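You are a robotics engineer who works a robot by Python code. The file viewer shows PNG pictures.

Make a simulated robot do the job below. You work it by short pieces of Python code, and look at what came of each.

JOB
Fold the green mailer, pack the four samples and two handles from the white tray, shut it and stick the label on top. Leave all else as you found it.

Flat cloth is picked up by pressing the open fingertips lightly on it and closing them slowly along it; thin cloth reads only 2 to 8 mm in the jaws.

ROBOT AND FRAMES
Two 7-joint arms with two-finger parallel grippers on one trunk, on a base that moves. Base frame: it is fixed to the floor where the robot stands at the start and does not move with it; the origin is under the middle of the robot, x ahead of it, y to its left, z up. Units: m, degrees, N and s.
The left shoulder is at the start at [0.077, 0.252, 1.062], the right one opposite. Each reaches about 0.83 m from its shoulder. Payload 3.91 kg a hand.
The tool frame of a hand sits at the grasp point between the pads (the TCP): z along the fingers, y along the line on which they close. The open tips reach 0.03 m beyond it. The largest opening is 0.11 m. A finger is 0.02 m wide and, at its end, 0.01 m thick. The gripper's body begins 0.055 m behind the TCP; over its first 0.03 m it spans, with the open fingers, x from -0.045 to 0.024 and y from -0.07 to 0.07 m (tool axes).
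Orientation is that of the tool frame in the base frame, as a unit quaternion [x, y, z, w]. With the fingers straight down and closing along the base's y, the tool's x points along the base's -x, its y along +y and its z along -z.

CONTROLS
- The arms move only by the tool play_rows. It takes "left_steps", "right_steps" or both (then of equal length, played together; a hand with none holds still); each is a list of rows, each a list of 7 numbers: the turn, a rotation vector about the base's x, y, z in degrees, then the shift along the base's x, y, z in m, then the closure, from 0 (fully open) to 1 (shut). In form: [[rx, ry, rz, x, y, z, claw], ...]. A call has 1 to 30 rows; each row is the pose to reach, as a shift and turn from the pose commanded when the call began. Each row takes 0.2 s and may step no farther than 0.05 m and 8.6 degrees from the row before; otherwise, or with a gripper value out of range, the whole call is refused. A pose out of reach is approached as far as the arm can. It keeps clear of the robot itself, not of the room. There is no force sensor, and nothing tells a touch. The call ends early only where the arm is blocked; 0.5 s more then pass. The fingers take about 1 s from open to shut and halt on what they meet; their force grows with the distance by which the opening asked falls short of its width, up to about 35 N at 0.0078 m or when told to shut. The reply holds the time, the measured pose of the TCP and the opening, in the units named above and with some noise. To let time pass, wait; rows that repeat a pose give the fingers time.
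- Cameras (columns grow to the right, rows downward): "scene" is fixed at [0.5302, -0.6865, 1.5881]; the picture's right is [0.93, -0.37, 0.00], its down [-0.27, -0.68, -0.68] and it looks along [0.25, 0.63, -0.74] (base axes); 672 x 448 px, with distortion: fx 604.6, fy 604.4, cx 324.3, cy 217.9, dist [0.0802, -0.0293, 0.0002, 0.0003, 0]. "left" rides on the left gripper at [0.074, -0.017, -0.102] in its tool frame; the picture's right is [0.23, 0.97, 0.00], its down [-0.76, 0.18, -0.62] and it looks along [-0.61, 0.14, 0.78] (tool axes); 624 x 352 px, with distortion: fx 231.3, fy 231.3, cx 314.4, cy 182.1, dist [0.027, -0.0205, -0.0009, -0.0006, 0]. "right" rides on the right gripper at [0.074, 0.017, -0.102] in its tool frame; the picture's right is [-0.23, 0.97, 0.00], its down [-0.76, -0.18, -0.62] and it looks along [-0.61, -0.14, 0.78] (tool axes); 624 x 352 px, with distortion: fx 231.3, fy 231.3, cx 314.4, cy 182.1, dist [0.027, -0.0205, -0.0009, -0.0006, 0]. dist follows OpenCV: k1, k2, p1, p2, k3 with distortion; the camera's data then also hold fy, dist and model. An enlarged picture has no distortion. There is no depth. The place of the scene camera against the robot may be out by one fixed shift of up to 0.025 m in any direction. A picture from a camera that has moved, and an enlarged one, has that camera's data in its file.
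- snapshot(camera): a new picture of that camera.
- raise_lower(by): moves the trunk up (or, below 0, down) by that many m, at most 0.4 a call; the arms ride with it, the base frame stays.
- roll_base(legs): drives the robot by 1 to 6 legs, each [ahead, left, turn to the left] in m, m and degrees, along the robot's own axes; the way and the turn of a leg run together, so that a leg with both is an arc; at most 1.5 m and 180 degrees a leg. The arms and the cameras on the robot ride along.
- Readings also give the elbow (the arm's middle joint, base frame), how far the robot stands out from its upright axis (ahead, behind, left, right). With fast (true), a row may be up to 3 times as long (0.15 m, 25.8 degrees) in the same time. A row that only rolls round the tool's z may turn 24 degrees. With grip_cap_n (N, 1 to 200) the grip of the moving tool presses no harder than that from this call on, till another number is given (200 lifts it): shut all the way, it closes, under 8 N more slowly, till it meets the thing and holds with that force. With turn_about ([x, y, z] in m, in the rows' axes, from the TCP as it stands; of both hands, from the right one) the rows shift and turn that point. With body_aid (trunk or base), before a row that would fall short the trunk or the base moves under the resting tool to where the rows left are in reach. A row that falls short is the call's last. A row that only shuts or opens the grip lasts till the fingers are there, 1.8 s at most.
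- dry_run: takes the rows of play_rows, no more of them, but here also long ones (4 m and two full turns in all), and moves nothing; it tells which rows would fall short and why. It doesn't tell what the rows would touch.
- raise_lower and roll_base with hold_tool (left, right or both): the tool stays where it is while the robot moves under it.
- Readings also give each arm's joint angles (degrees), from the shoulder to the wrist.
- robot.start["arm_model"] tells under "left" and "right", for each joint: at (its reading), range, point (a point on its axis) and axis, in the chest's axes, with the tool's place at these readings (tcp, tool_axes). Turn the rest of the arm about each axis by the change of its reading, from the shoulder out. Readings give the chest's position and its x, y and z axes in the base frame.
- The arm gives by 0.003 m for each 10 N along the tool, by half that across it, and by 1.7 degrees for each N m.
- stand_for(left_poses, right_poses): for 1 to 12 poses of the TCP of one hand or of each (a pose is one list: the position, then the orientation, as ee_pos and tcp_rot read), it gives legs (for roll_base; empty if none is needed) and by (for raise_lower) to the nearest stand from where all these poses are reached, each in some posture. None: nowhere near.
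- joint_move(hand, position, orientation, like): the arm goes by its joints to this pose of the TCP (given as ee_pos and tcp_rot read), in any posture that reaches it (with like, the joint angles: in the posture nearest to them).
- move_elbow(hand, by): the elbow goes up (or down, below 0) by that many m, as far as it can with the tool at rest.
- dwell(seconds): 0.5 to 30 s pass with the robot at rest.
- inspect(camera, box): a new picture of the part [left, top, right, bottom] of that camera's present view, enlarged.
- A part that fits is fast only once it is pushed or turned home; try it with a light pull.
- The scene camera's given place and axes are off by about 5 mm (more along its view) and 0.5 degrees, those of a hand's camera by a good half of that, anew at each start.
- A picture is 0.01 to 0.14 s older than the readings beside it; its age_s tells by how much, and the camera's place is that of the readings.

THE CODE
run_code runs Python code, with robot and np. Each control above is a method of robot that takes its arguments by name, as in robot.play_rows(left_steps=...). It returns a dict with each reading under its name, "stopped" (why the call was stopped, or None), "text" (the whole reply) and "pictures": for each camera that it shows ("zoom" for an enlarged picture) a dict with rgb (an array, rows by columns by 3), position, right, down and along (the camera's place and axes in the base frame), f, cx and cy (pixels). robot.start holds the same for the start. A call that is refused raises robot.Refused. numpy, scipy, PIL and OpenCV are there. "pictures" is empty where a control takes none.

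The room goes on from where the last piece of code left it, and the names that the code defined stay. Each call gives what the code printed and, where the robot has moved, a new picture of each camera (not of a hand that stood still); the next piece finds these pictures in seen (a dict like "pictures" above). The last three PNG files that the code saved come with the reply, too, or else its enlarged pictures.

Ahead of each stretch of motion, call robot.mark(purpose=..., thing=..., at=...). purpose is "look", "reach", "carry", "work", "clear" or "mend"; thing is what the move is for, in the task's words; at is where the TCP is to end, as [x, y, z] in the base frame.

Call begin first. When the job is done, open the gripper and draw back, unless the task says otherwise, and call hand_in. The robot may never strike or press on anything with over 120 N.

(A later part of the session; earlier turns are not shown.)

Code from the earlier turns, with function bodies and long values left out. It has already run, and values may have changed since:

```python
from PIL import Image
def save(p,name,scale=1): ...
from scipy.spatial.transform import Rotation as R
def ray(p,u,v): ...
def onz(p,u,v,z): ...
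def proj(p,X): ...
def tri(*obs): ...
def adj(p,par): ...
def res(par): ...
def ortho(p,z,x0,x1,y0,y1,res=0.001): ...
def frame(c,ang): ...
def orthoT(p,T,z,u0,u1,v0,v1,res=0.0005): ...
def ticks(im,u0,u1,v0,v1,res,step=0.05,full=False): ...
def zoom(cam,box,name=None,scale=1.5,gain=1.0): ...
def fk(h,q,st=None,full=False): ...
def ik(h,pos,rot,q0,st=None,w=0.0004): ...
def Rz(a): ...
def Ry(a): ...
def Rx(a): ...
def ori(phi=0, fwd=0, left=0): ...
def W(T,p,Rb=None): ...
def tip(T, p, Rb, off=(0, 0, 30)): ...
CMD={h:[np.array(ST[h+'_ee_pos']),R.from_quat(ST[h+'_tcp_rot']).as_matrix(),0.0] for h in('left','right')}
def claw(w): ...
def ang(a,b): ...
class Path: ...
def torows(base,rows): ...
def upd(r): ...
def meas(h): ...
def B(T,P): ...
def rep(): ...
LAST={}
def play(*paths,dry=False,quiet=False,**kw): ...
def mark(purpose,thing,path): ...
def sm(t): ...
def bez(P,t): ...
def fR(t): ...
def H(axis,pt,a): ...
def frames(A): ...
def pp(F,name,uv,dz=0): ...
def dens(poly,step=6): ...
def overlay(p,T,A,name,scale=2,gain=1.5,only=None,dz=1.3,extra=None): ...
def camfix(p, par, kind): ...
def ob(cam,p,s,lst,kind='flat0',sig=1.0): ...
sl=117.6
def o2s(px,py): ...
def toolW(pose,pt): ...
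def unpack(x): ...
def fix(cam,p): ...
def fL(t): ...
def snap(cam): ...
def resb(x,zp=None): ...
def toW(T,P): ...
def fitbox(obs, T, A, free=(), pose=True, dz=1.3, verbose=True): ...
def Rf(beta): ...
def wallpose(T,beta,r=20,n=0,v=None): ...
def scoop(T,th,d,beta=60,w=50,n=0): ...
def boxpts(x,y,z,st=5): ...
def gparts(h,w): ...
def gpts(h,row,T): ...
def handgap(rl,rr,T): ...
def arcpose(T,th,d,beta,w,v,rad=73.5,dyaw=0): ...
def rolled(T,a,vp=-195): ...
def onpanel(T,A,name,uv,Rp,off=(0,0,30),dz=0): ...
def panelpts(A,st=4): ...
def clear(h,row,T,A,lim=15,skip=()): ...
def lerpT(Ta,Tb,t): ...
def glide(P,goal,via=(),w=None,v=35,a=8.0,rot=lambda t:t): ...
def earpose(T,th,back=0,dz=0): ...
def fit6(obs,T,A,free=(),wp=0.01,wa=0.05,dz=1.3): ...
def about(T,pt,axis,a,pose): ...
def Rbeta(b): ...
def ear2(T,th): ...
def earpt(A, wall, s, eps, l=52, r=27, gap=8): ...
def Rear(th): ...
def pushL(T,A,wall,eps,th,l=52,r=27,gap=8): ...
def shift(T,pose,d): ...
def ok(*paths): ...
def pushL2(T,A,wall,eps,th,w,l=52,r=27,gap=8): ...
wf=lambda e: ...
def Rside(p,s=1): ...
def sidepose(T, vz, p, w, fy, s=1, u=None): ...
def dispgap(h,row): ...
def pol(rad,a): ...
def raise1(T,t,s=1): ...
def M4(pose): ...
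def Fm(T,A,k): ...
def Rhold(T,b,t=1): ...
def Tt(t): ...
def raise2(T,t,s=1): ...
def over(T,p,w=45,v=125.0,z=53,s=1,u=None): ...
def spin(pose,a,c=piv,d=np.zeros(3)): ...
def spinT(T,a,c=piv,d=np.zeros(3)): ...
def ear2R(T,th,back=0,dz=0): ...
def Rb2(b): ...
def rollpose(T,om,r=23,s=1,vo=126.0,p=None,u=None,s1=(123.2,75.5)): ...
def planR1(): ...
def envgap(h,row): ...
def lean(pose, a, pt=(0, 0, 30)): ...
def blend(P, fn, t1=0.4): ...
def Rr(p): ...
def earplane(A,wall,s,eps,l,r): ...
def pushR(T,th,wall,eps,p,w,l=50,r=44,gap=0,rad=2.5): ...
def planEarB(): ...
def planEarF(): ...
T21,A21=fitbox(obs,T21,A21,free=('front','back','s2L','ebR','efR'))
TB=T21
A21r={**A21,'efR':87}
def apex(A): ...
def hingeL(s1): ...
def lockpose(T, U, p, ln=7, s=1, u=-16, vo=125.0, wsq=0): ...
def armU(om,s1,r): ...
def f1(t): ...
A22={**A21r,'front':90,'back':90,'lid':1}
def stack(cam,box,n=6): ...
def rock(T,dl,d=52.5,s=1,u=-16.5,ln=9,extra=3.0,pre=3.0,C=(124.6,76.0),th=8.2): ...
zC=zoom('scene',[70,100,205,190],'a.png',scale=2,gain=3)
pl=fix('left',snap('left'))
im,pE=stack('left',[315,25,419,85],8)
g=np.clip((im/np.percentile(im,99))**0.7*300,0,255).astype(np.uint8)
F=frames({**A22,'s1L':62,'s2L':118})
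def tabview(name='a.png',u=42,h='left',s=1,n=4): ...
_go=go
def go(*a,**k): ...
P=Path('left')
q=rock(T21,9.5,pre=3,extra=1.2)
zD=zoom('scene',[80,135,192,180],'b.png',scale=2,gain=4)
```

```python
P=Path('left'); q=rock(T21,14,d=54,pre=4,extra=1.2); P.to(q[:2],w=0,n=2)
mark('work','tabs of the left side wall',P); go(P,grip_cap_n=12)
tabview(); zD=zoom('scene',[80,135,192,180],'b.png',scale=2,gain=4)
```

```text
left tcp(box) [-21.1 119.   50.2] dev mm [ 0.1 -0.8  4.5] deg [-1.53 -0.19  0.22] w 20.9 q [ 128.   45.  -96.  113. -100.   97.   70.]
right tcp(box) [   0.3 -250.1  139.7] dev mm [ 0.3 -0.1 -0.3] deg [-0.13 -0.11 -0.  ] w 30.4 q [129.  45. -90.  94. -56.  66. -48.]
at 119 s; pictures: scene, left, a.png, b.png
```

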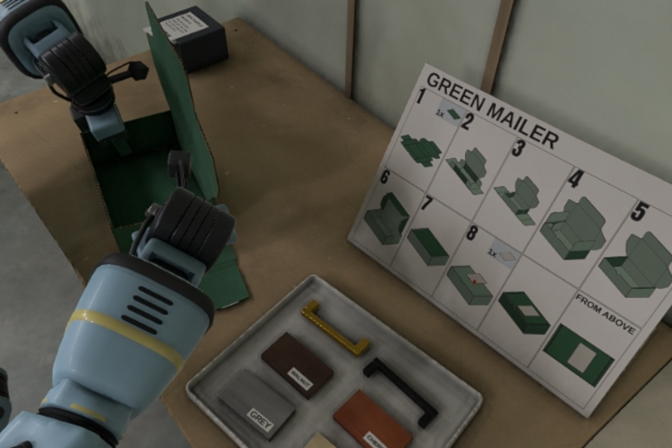

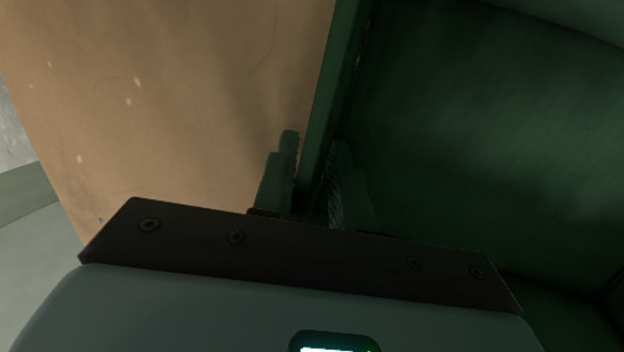

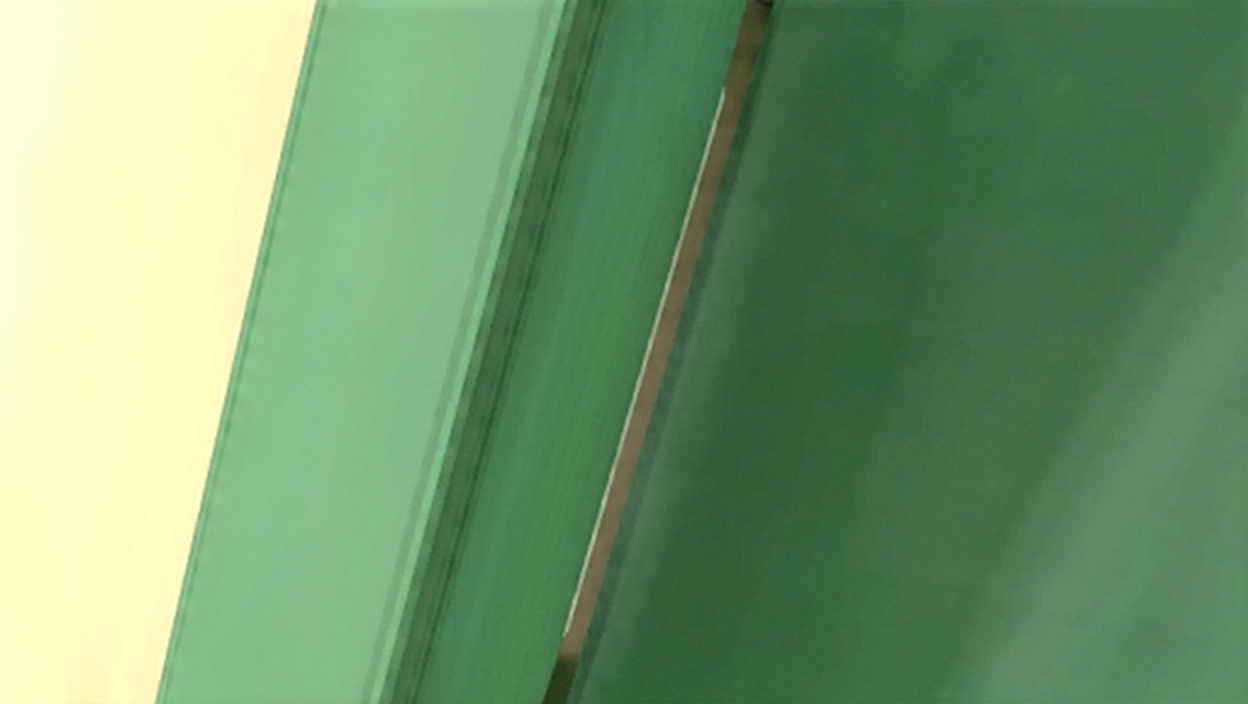

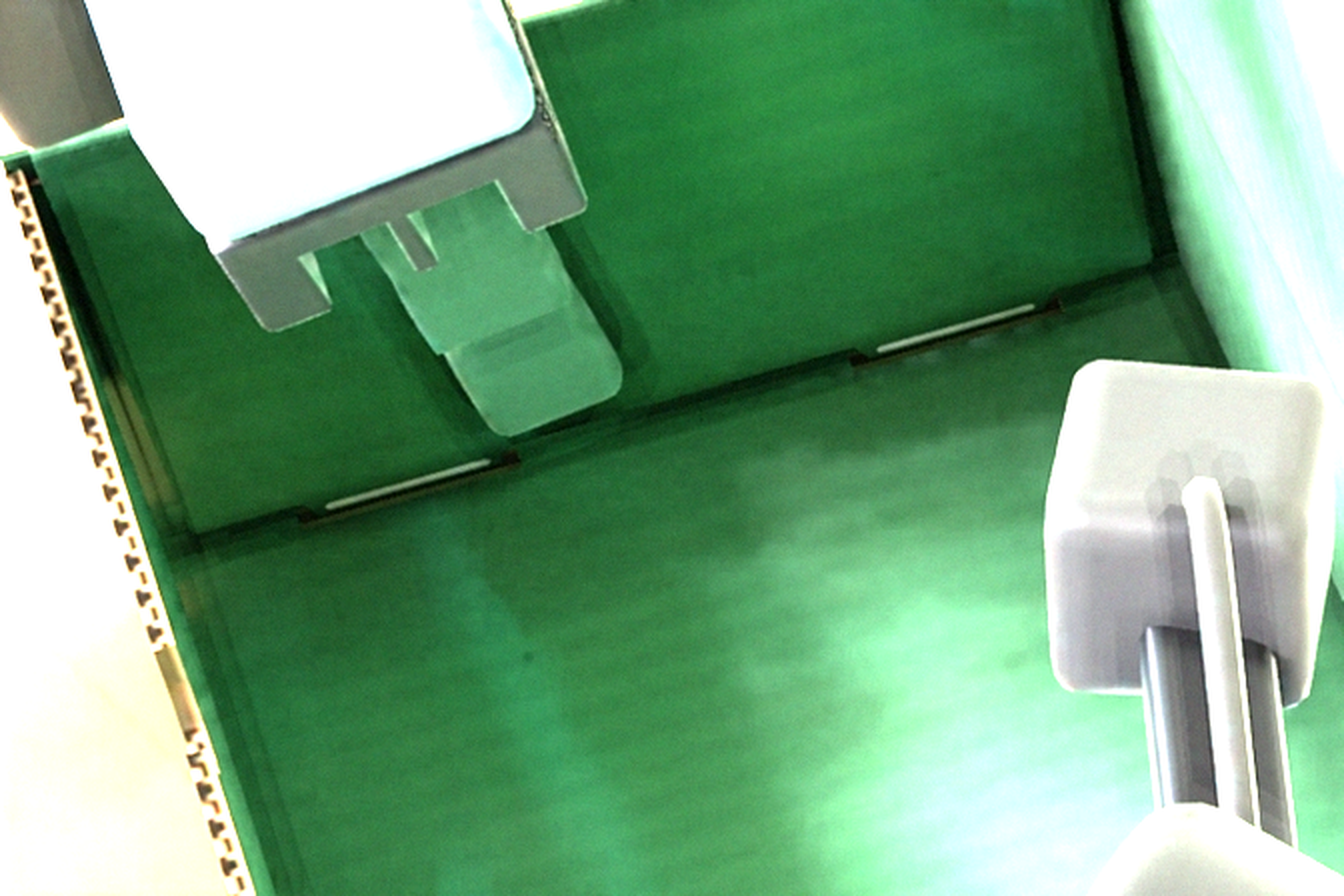

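```python
P=Path('left'); p0,r0,c0=P.cur; pm,rm=meas('left')
yh=rm[:,1]*np.sign(rm[1,1])
P.add(p0-yh*0.0016+np.array([0,0,0.003]),R.from_rotvec(T21[:3,0]*np.radians(-1.0)).as_matrix()@r0,claw(24.2)); P.wait(1)
mark('work','tabs of the left side wall',P); go(P)
tabview(); zD=zoom('scene',[80,135,192,180],'b.png',scale=2,gain=4)
```

```text
left tcp(box) [-21.3 118.5  48.3] dev mm [-0.1  0.2 -0. ] deg [-0.32 -0.03  0.72] w 24.0 q [ 128.   45.  -96.  113. -100.   97.   70.]
right tcp(box) [   0.7 -249.9  139.7] dev mm [ 0.7  0.1 -0.3] deg [-0.13 -0.05 -0.16] w 30.4 q [129.  45. -90.  94. -56.  66. -48.]
at 120 s; pictures: scene, left, a.png, b.png
```

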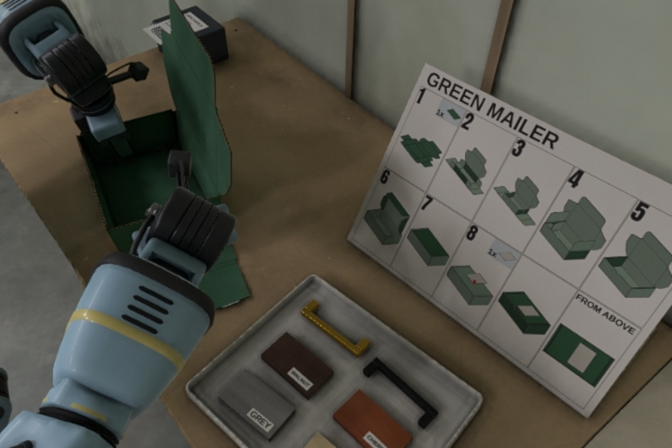

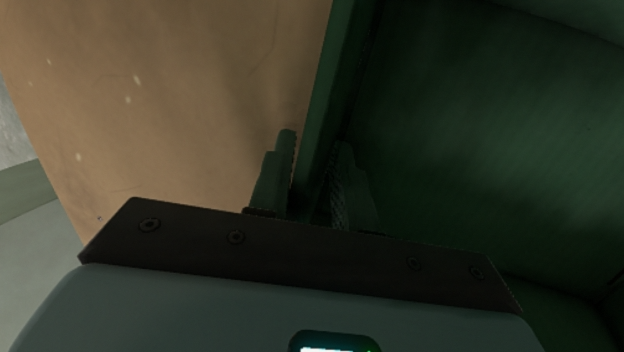

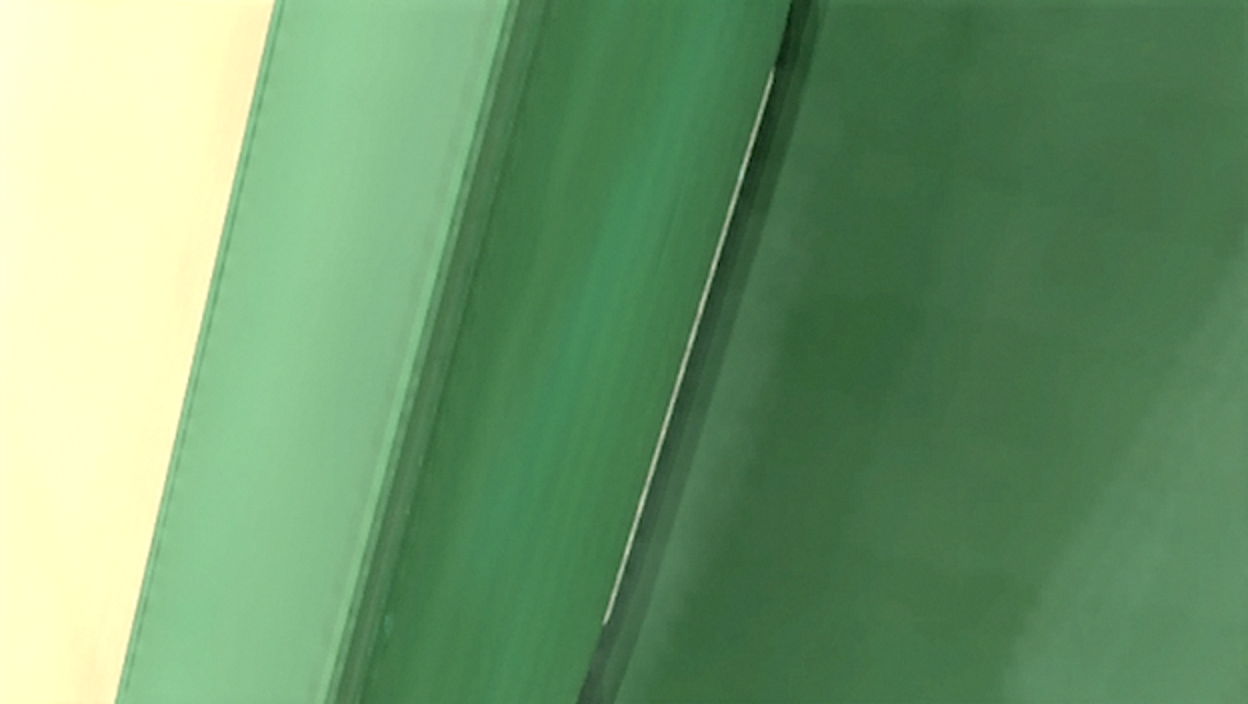

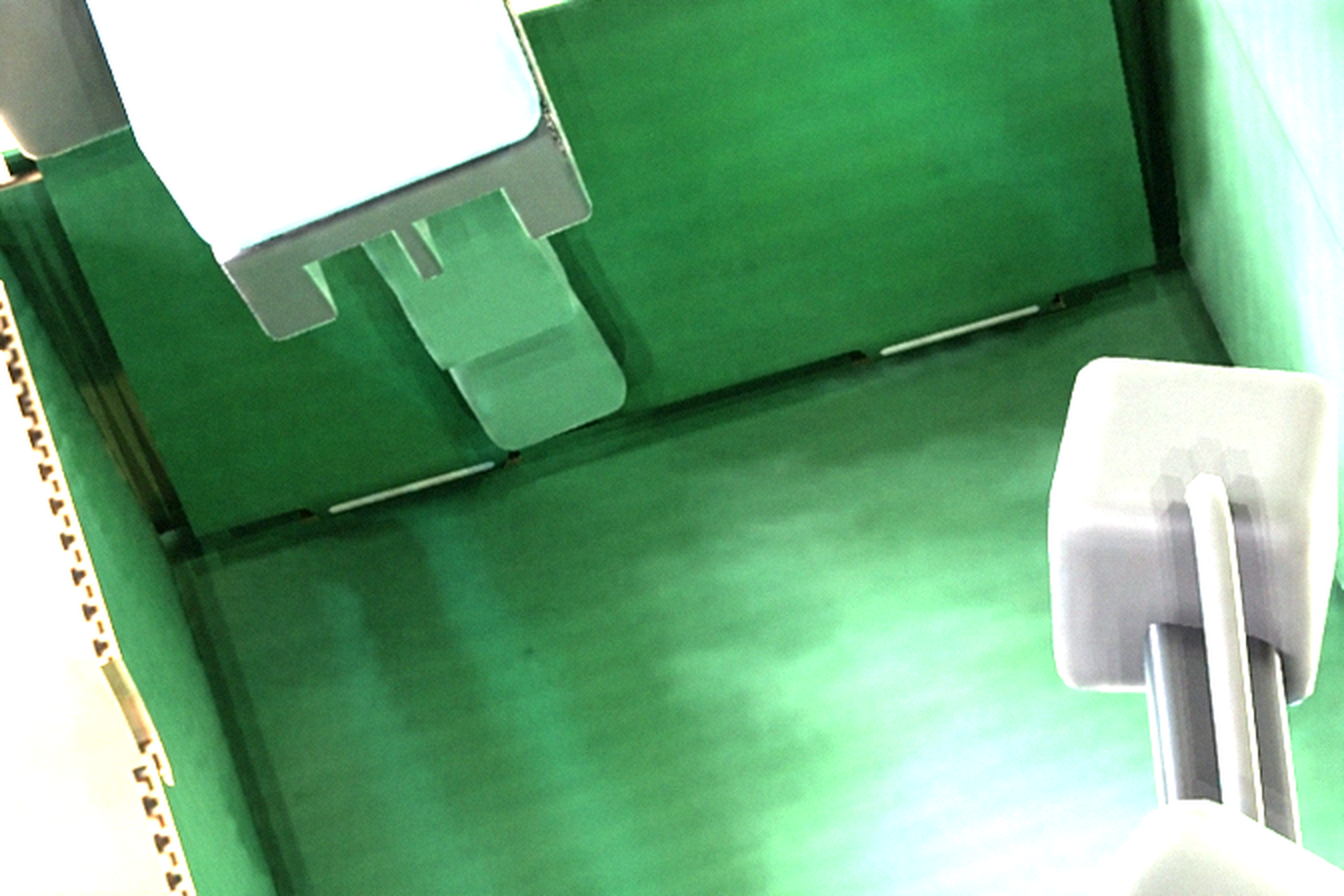

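```python
zR=zoom('right',[180,0,440,146],'a.png',scale=2,gain=1.8); pR=fix('right',zR)
overlay(pR,T21,{**A21r,'front':82,'back':82},'b.png',gain=1.8)
zC=zoom('scene',[60,90,240,210],'c.png',scale=2,gain=2.5); pC=fix('scene',zC)
```

```text
at 120 s; pictures: a.png, b.png, c.png
```

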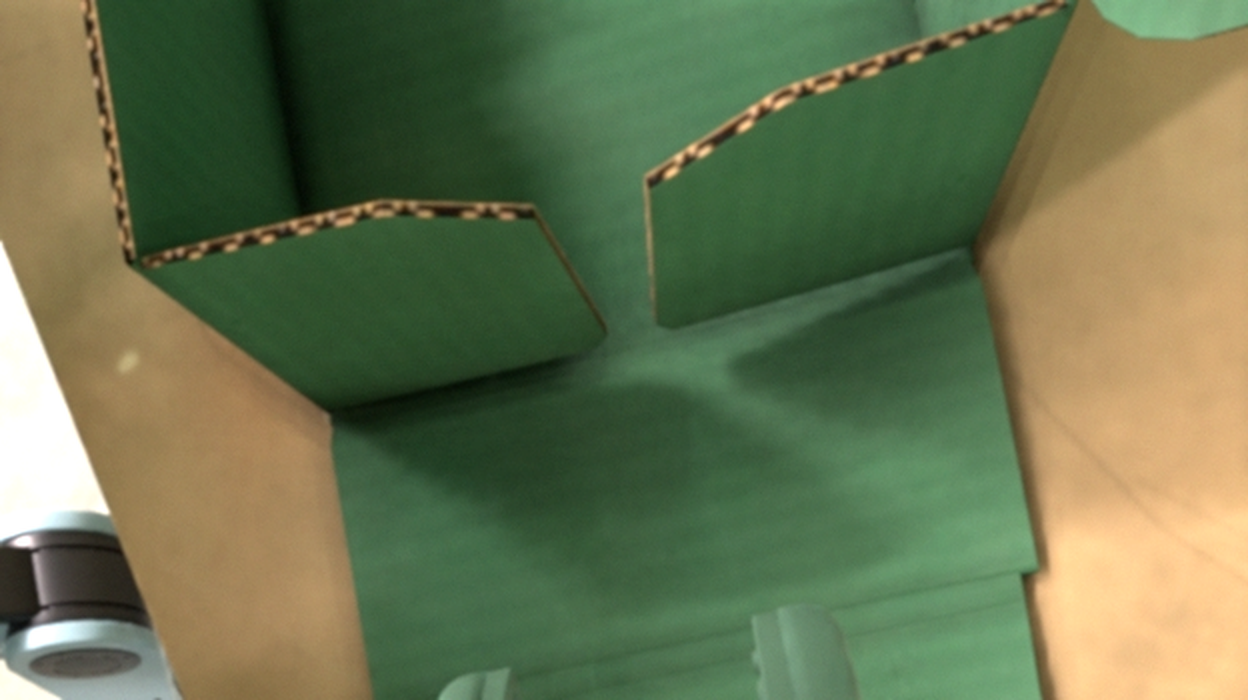

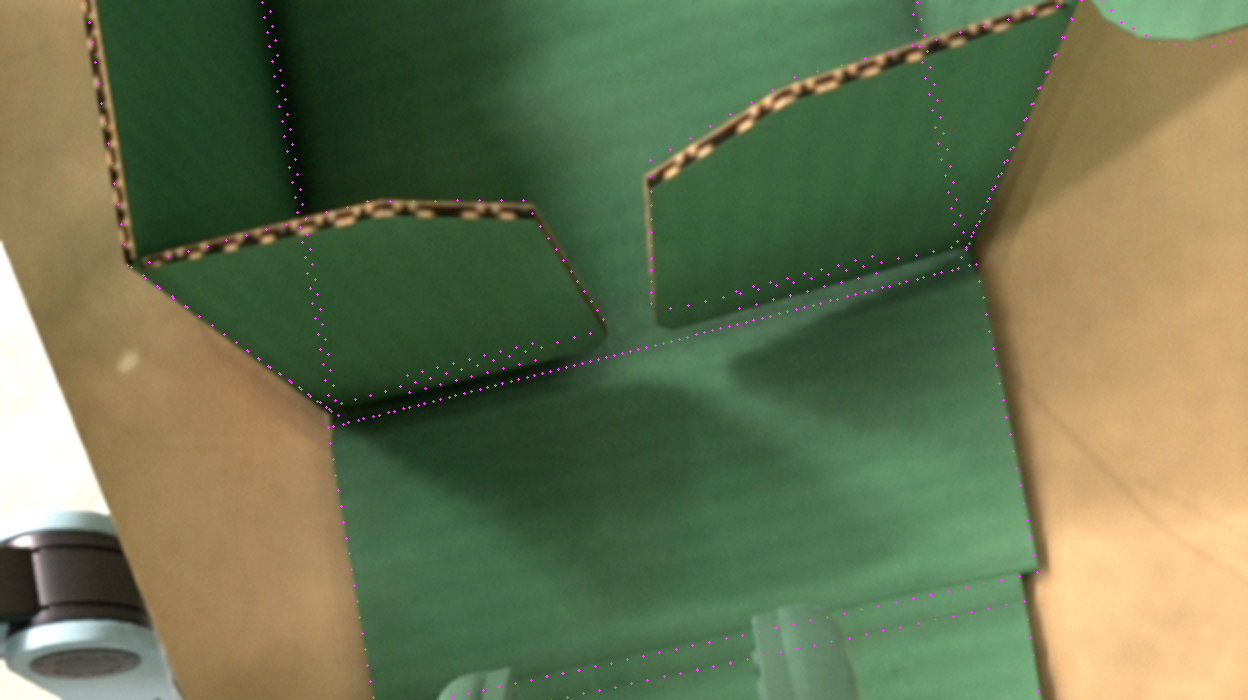

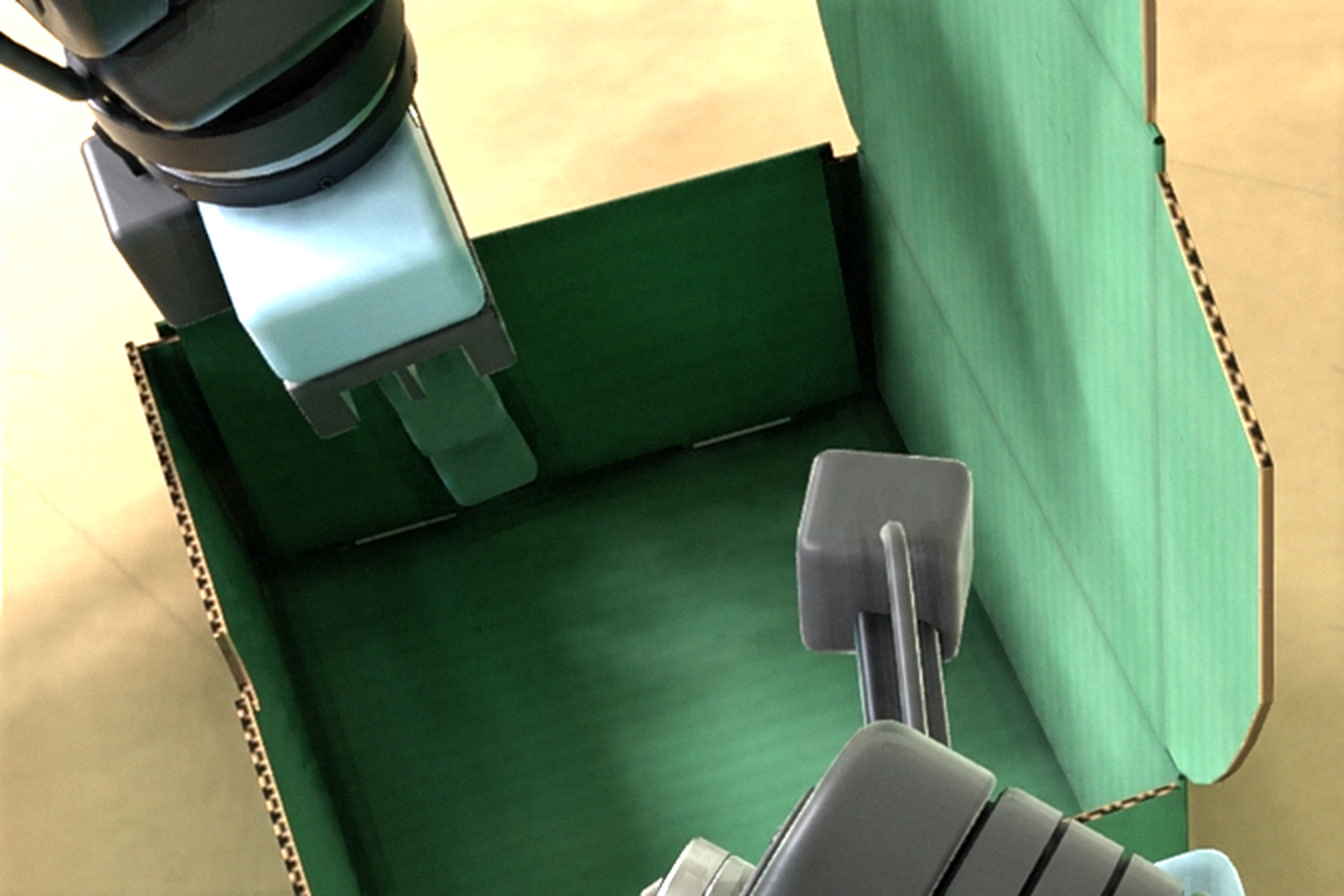

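```python
A23={**A21r,'front':82,'back':82,'efR':86,'ebR':85,'s1L':52,'s2L':126}
PR=Path('right'); glide(PR,tip(T21,[0,-124.5,74],Rr(90)),via=[W(T21,[0,-125,150])],w=44,v=40)
for r in PR.rows: print(B(T21,r[0]).round(0),clear('right',r,T21,A23,14),round(handgap(CMD['left'],r,T21)))
for z,w in[(69,40),(65.5,33),(62.5,26.5),(60,20),(58,14)]: PR.add(*tip(T21,[0,-124.5,z],Rr(90)),claw(w))
mark('mend','front and back walls of the green mailer',PR); go(PR)
zB=zoom('scene',[105,175,255,275],'a.png',scale=2,gain=1.8); tabview('b.png')
```

```text
[  -0. -216.  142.] {} 202
[  -0. -183.  141.] {} 155
[   0. -158.  136.] {} 115
[   0. -139.  129.] {} 85
[   0. -128.  118.] {} 61
[   0. -124.  104.] {'fing/efR': 1.9, 'fing/ebR': 1.8} 47
left tcp(box) [-23.1 118.9  47.3] dev mm [-1.9  0.6 -1. ] deg [-0.09 -0.14  0.61] w 24.3 q [ 129.   45.  -97.  113. -100.   97.   70.]
right tcp(box) [   1.3 -122.4   93.9] dev mm [1.3 2.1 5.9] deg [ 0.07 -0.41 -0.24] w 13.3 q [ 141.    8. -107.   80.  -69.   80.  -26.]
at 123 s; pictures: scene, right, a.png, b.png
```

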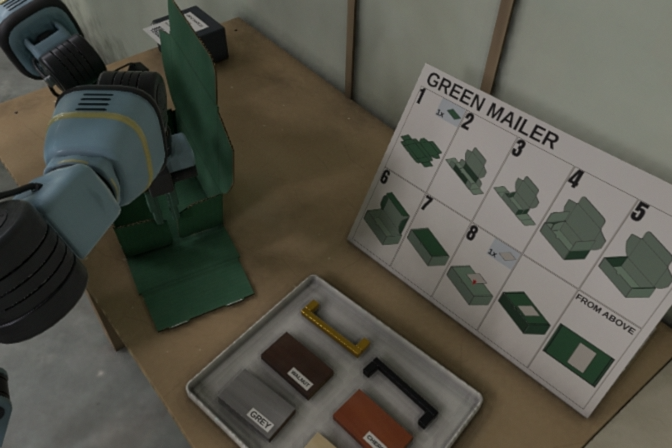

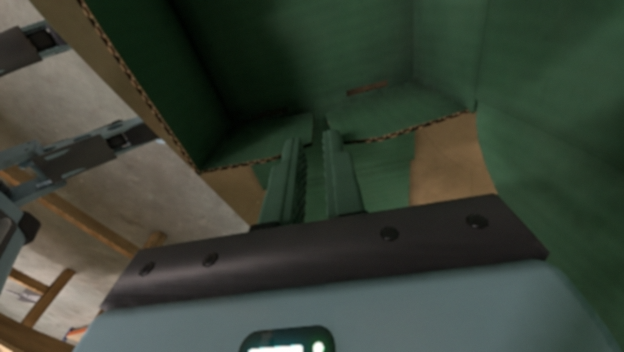

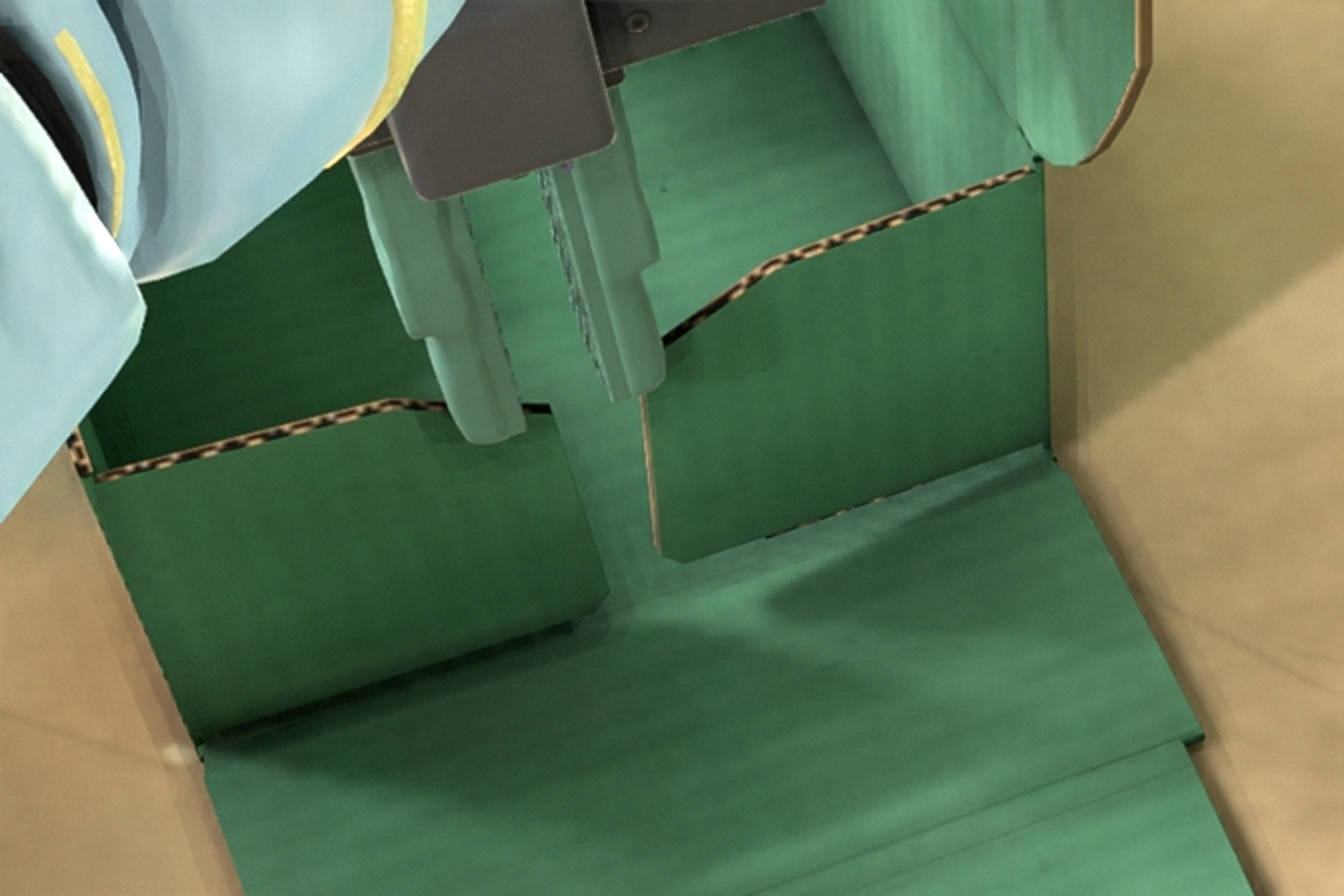

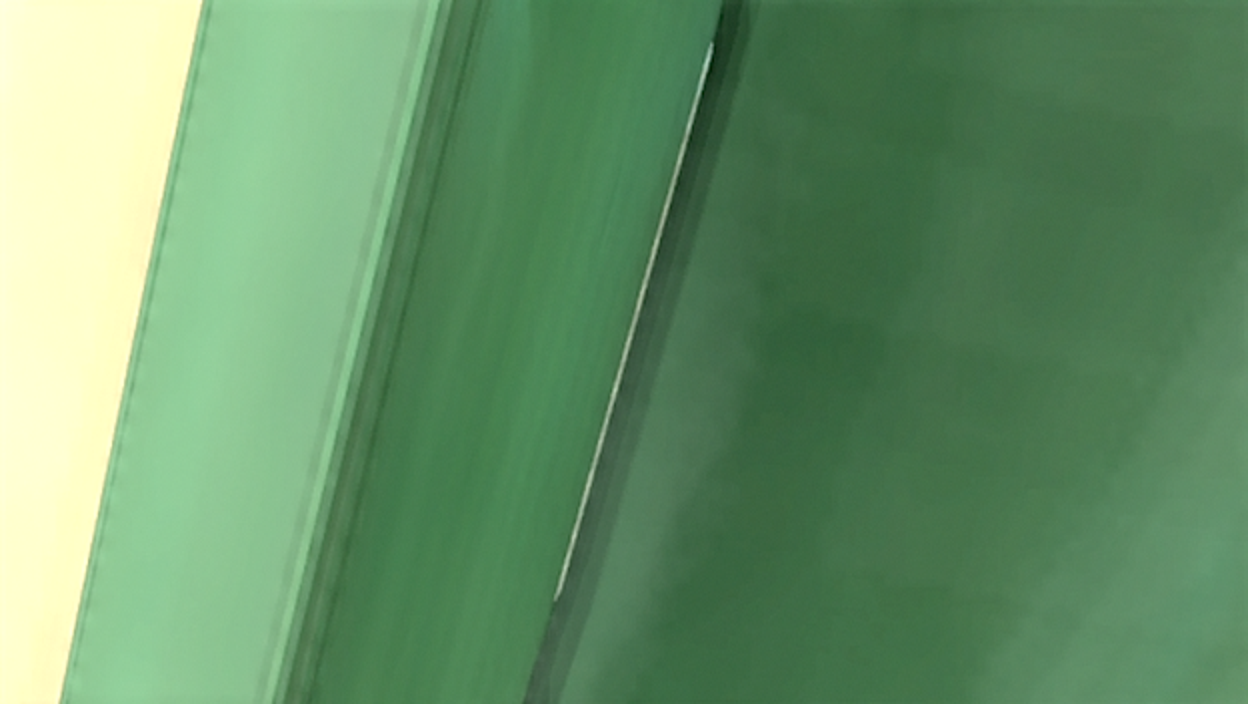

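```python
pB=fix('scene',zB); hR=snap('right'); pR=fix('right',hR)
zL=zoom('left',[300,0,624,260],'b.png',scale=2,gain=3); pL=fix('left',zL)
zC=zoom('scene',[135,95,215,148],'c.png',scale=2,gain=2.5); pC=fix('scene',zC)
obs=[(pB,2,[('sideR',(80.5,-197.5),(1203,735)),('sideR',(80.5,-123.5),(1056,457)),('sideR',(-80.5,-123.5),(203,758)),('ebR',(86,-195.5),(659,551),0),('ebR',(150,-120.5),(1034,168),0),('ebR',(146.5,-170),(772,262),0),
 ('efR',(-133.5,-195.5),(551,409),0),('efR',(-86,-195.5),(609,594),0),('efR',(-146.5,-170),(393,403),0),('front',(-152.5,-120.5),(88,477),0)]),
 (pR,1,[('base',(25.5,-sl),(347,95)),('base',(58,-sl),(388,85))])]
obs.append((fix('scene',zC),2,[]))
T24,A24=fitbox(obs,T21,A23,free=('front','back','ebR','efR')); TB=T24; rep()
overlay(pL,T24,A24,'a.png',gain=3)
```

```text
shift [2.3 1.3 0. ] yaw 4.35 {'front': np.float64(88.8), 'back': np.float64(84.1), 'ebR': np.float64(86.5), 'efR': np.float64(87.1)} res [ 0.9 -1.7  1.9 -1.  -3.4  0.8 -1.3 -0.   1.6  0.8 -0.3  1.3  1.7  1.1  0.5 -2.8 -1.1  1.8  0.1 -1.1  0.2  0.4 -1.2 -0.1]
left tcp(box) [-22.9 118.1  47.3] dev mm [-1.9  0.7 -1. ] deg [-0.09 -0.14  0.61] w 24.3 q [ 129.   45.  -97.  113. -100.   97.   70.]
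right tcp(box) [  -3.6 -123.6   93.9] dev mm [1.3 2.1 5.9] deg [ 0.06 -0.41 -0.24] w 13.3 q [ 141.    8. -107.   80.  -69.   80.  -26.]
at 123 s; pictures: b.png, c.png, a.png
```

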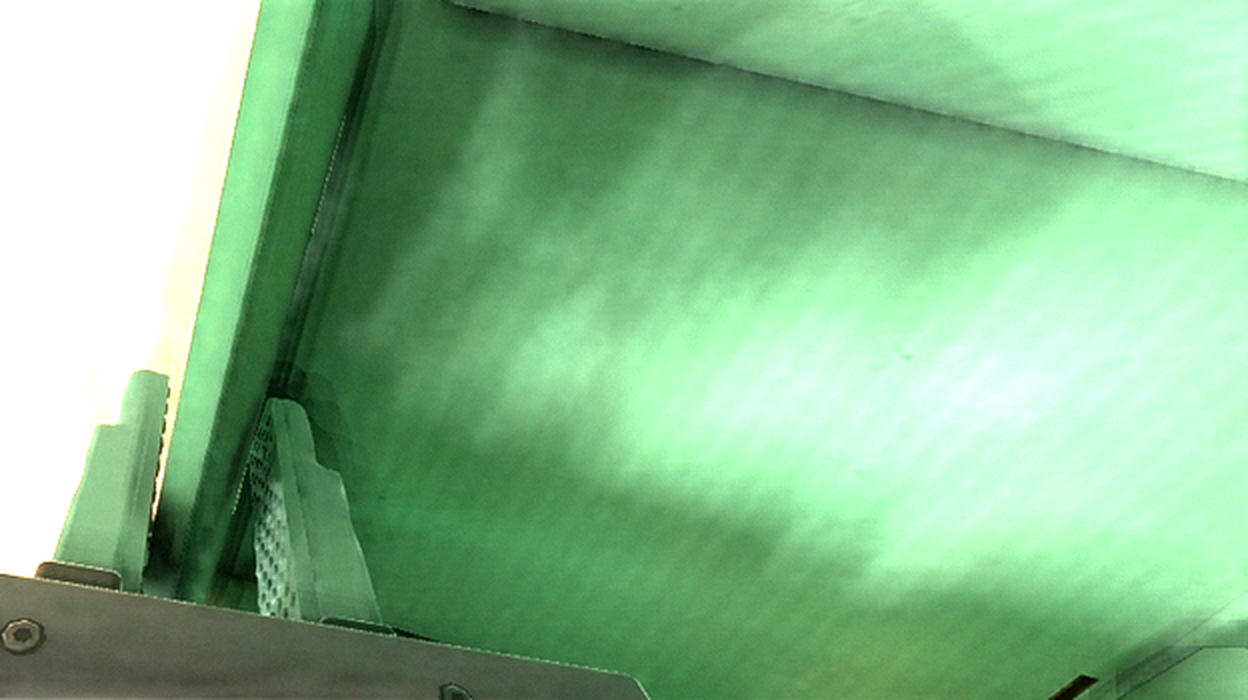

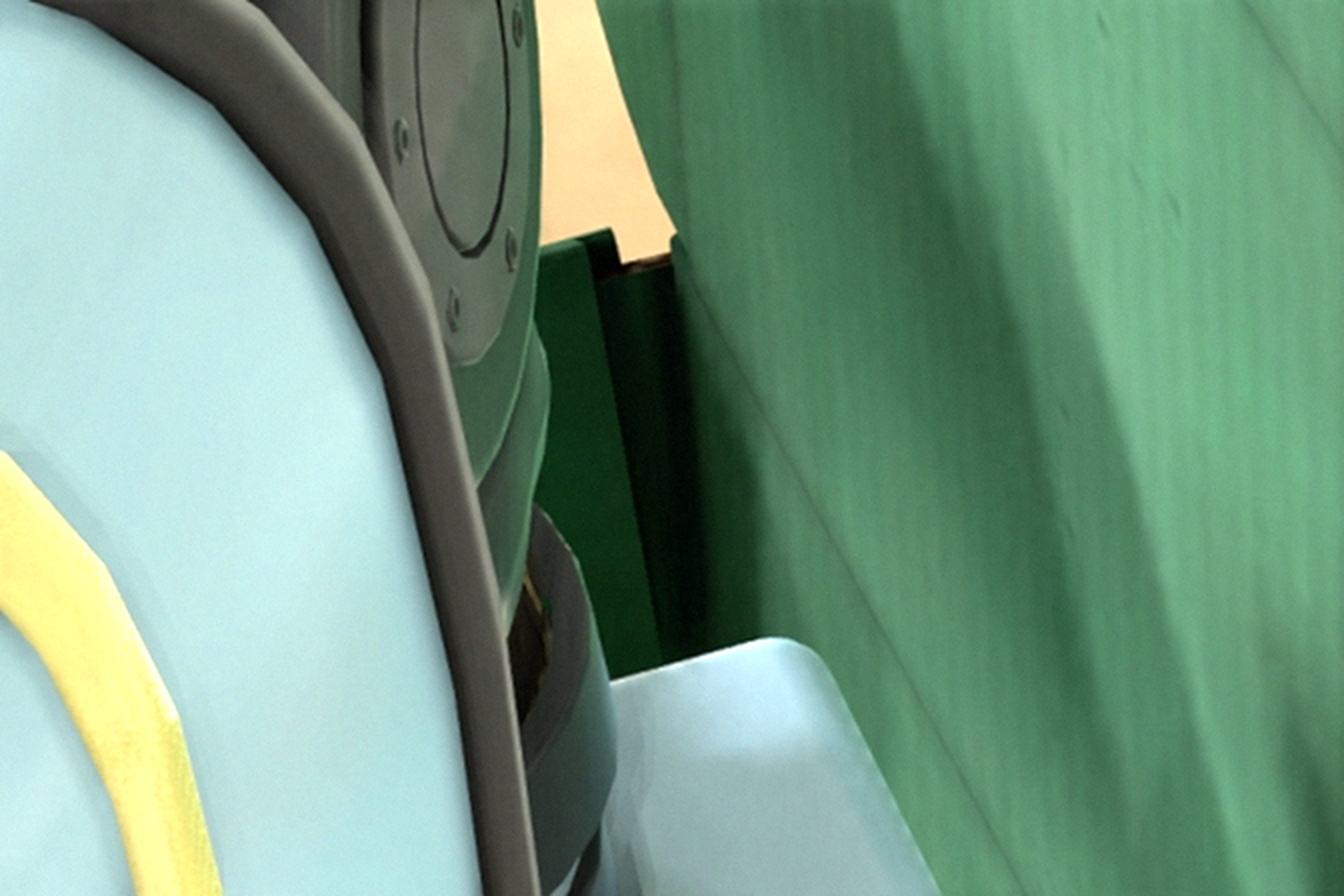

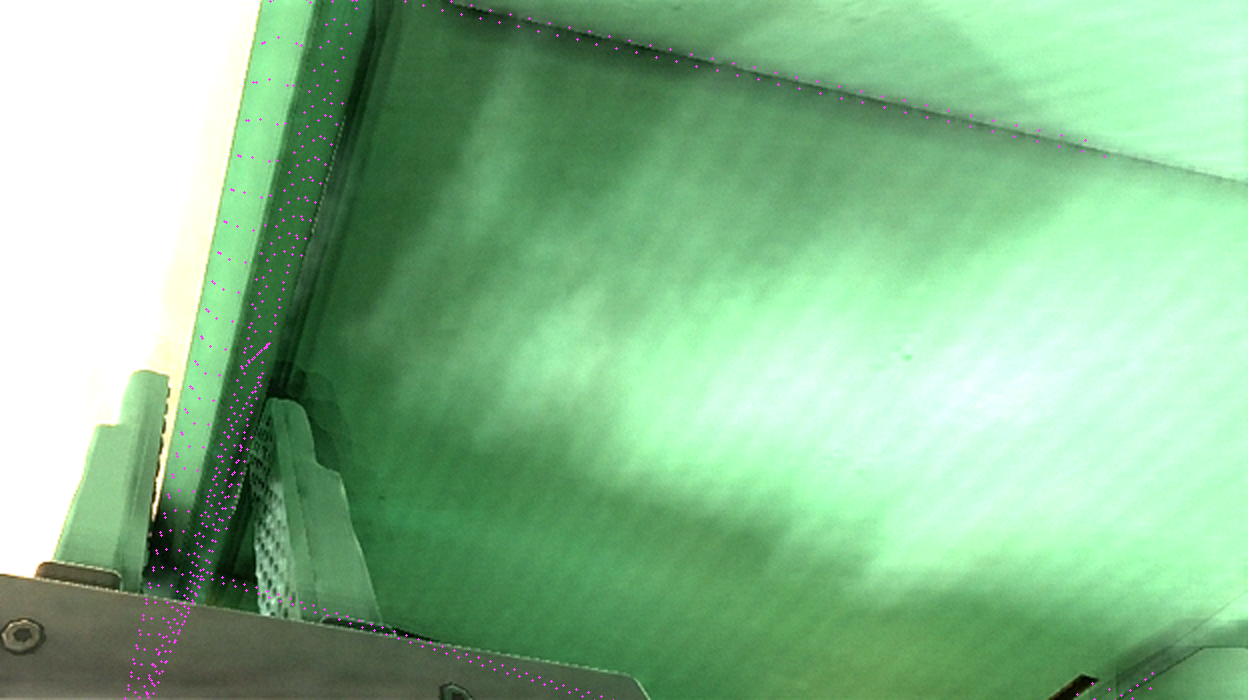

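```python
PR=Path('right')
for u,z,w in[(-1,67,21),(1.5,68,28),(1.5,66,28),(1,64.5,22),(0.5,62,17),(0,59.5,12),(0,56.5,8)]: PR.add(*tip(T24,[u,-124.5,z],Rr(90)),claw(w))
mark('mend','back wall of the green mailer',PR); go(PR)
zB=zoom('scene',[105,175,255,275],'a.png',scale=2,gain=1.8); pB=fix('scene',zB); tabview('b.png')
zC=zoom('scene',[135,95,215,148],'c.png',scale=2,gain=2.5); pC=fix('scene',zC)
```

```text
left tcp(box) [-22.6 117.9  47.3] dev mm [-1.6  0.4 -1. ] deg [-0.09 -0.14  0.61] w 24.3 q [ 129.   45.  -97.  113. -100.   97.   70.]
right tcp(box) [   0.3 -124.1   92.6] dev mm [0.3 0.4 6.1] deg [-0.26 -0.56 -0.21] w 6.0 q [ 141.    8. -107.   79.  -69.   81.  -27.]
at 124 s; pictures: scene, right, a.png, b.png, c.png
```

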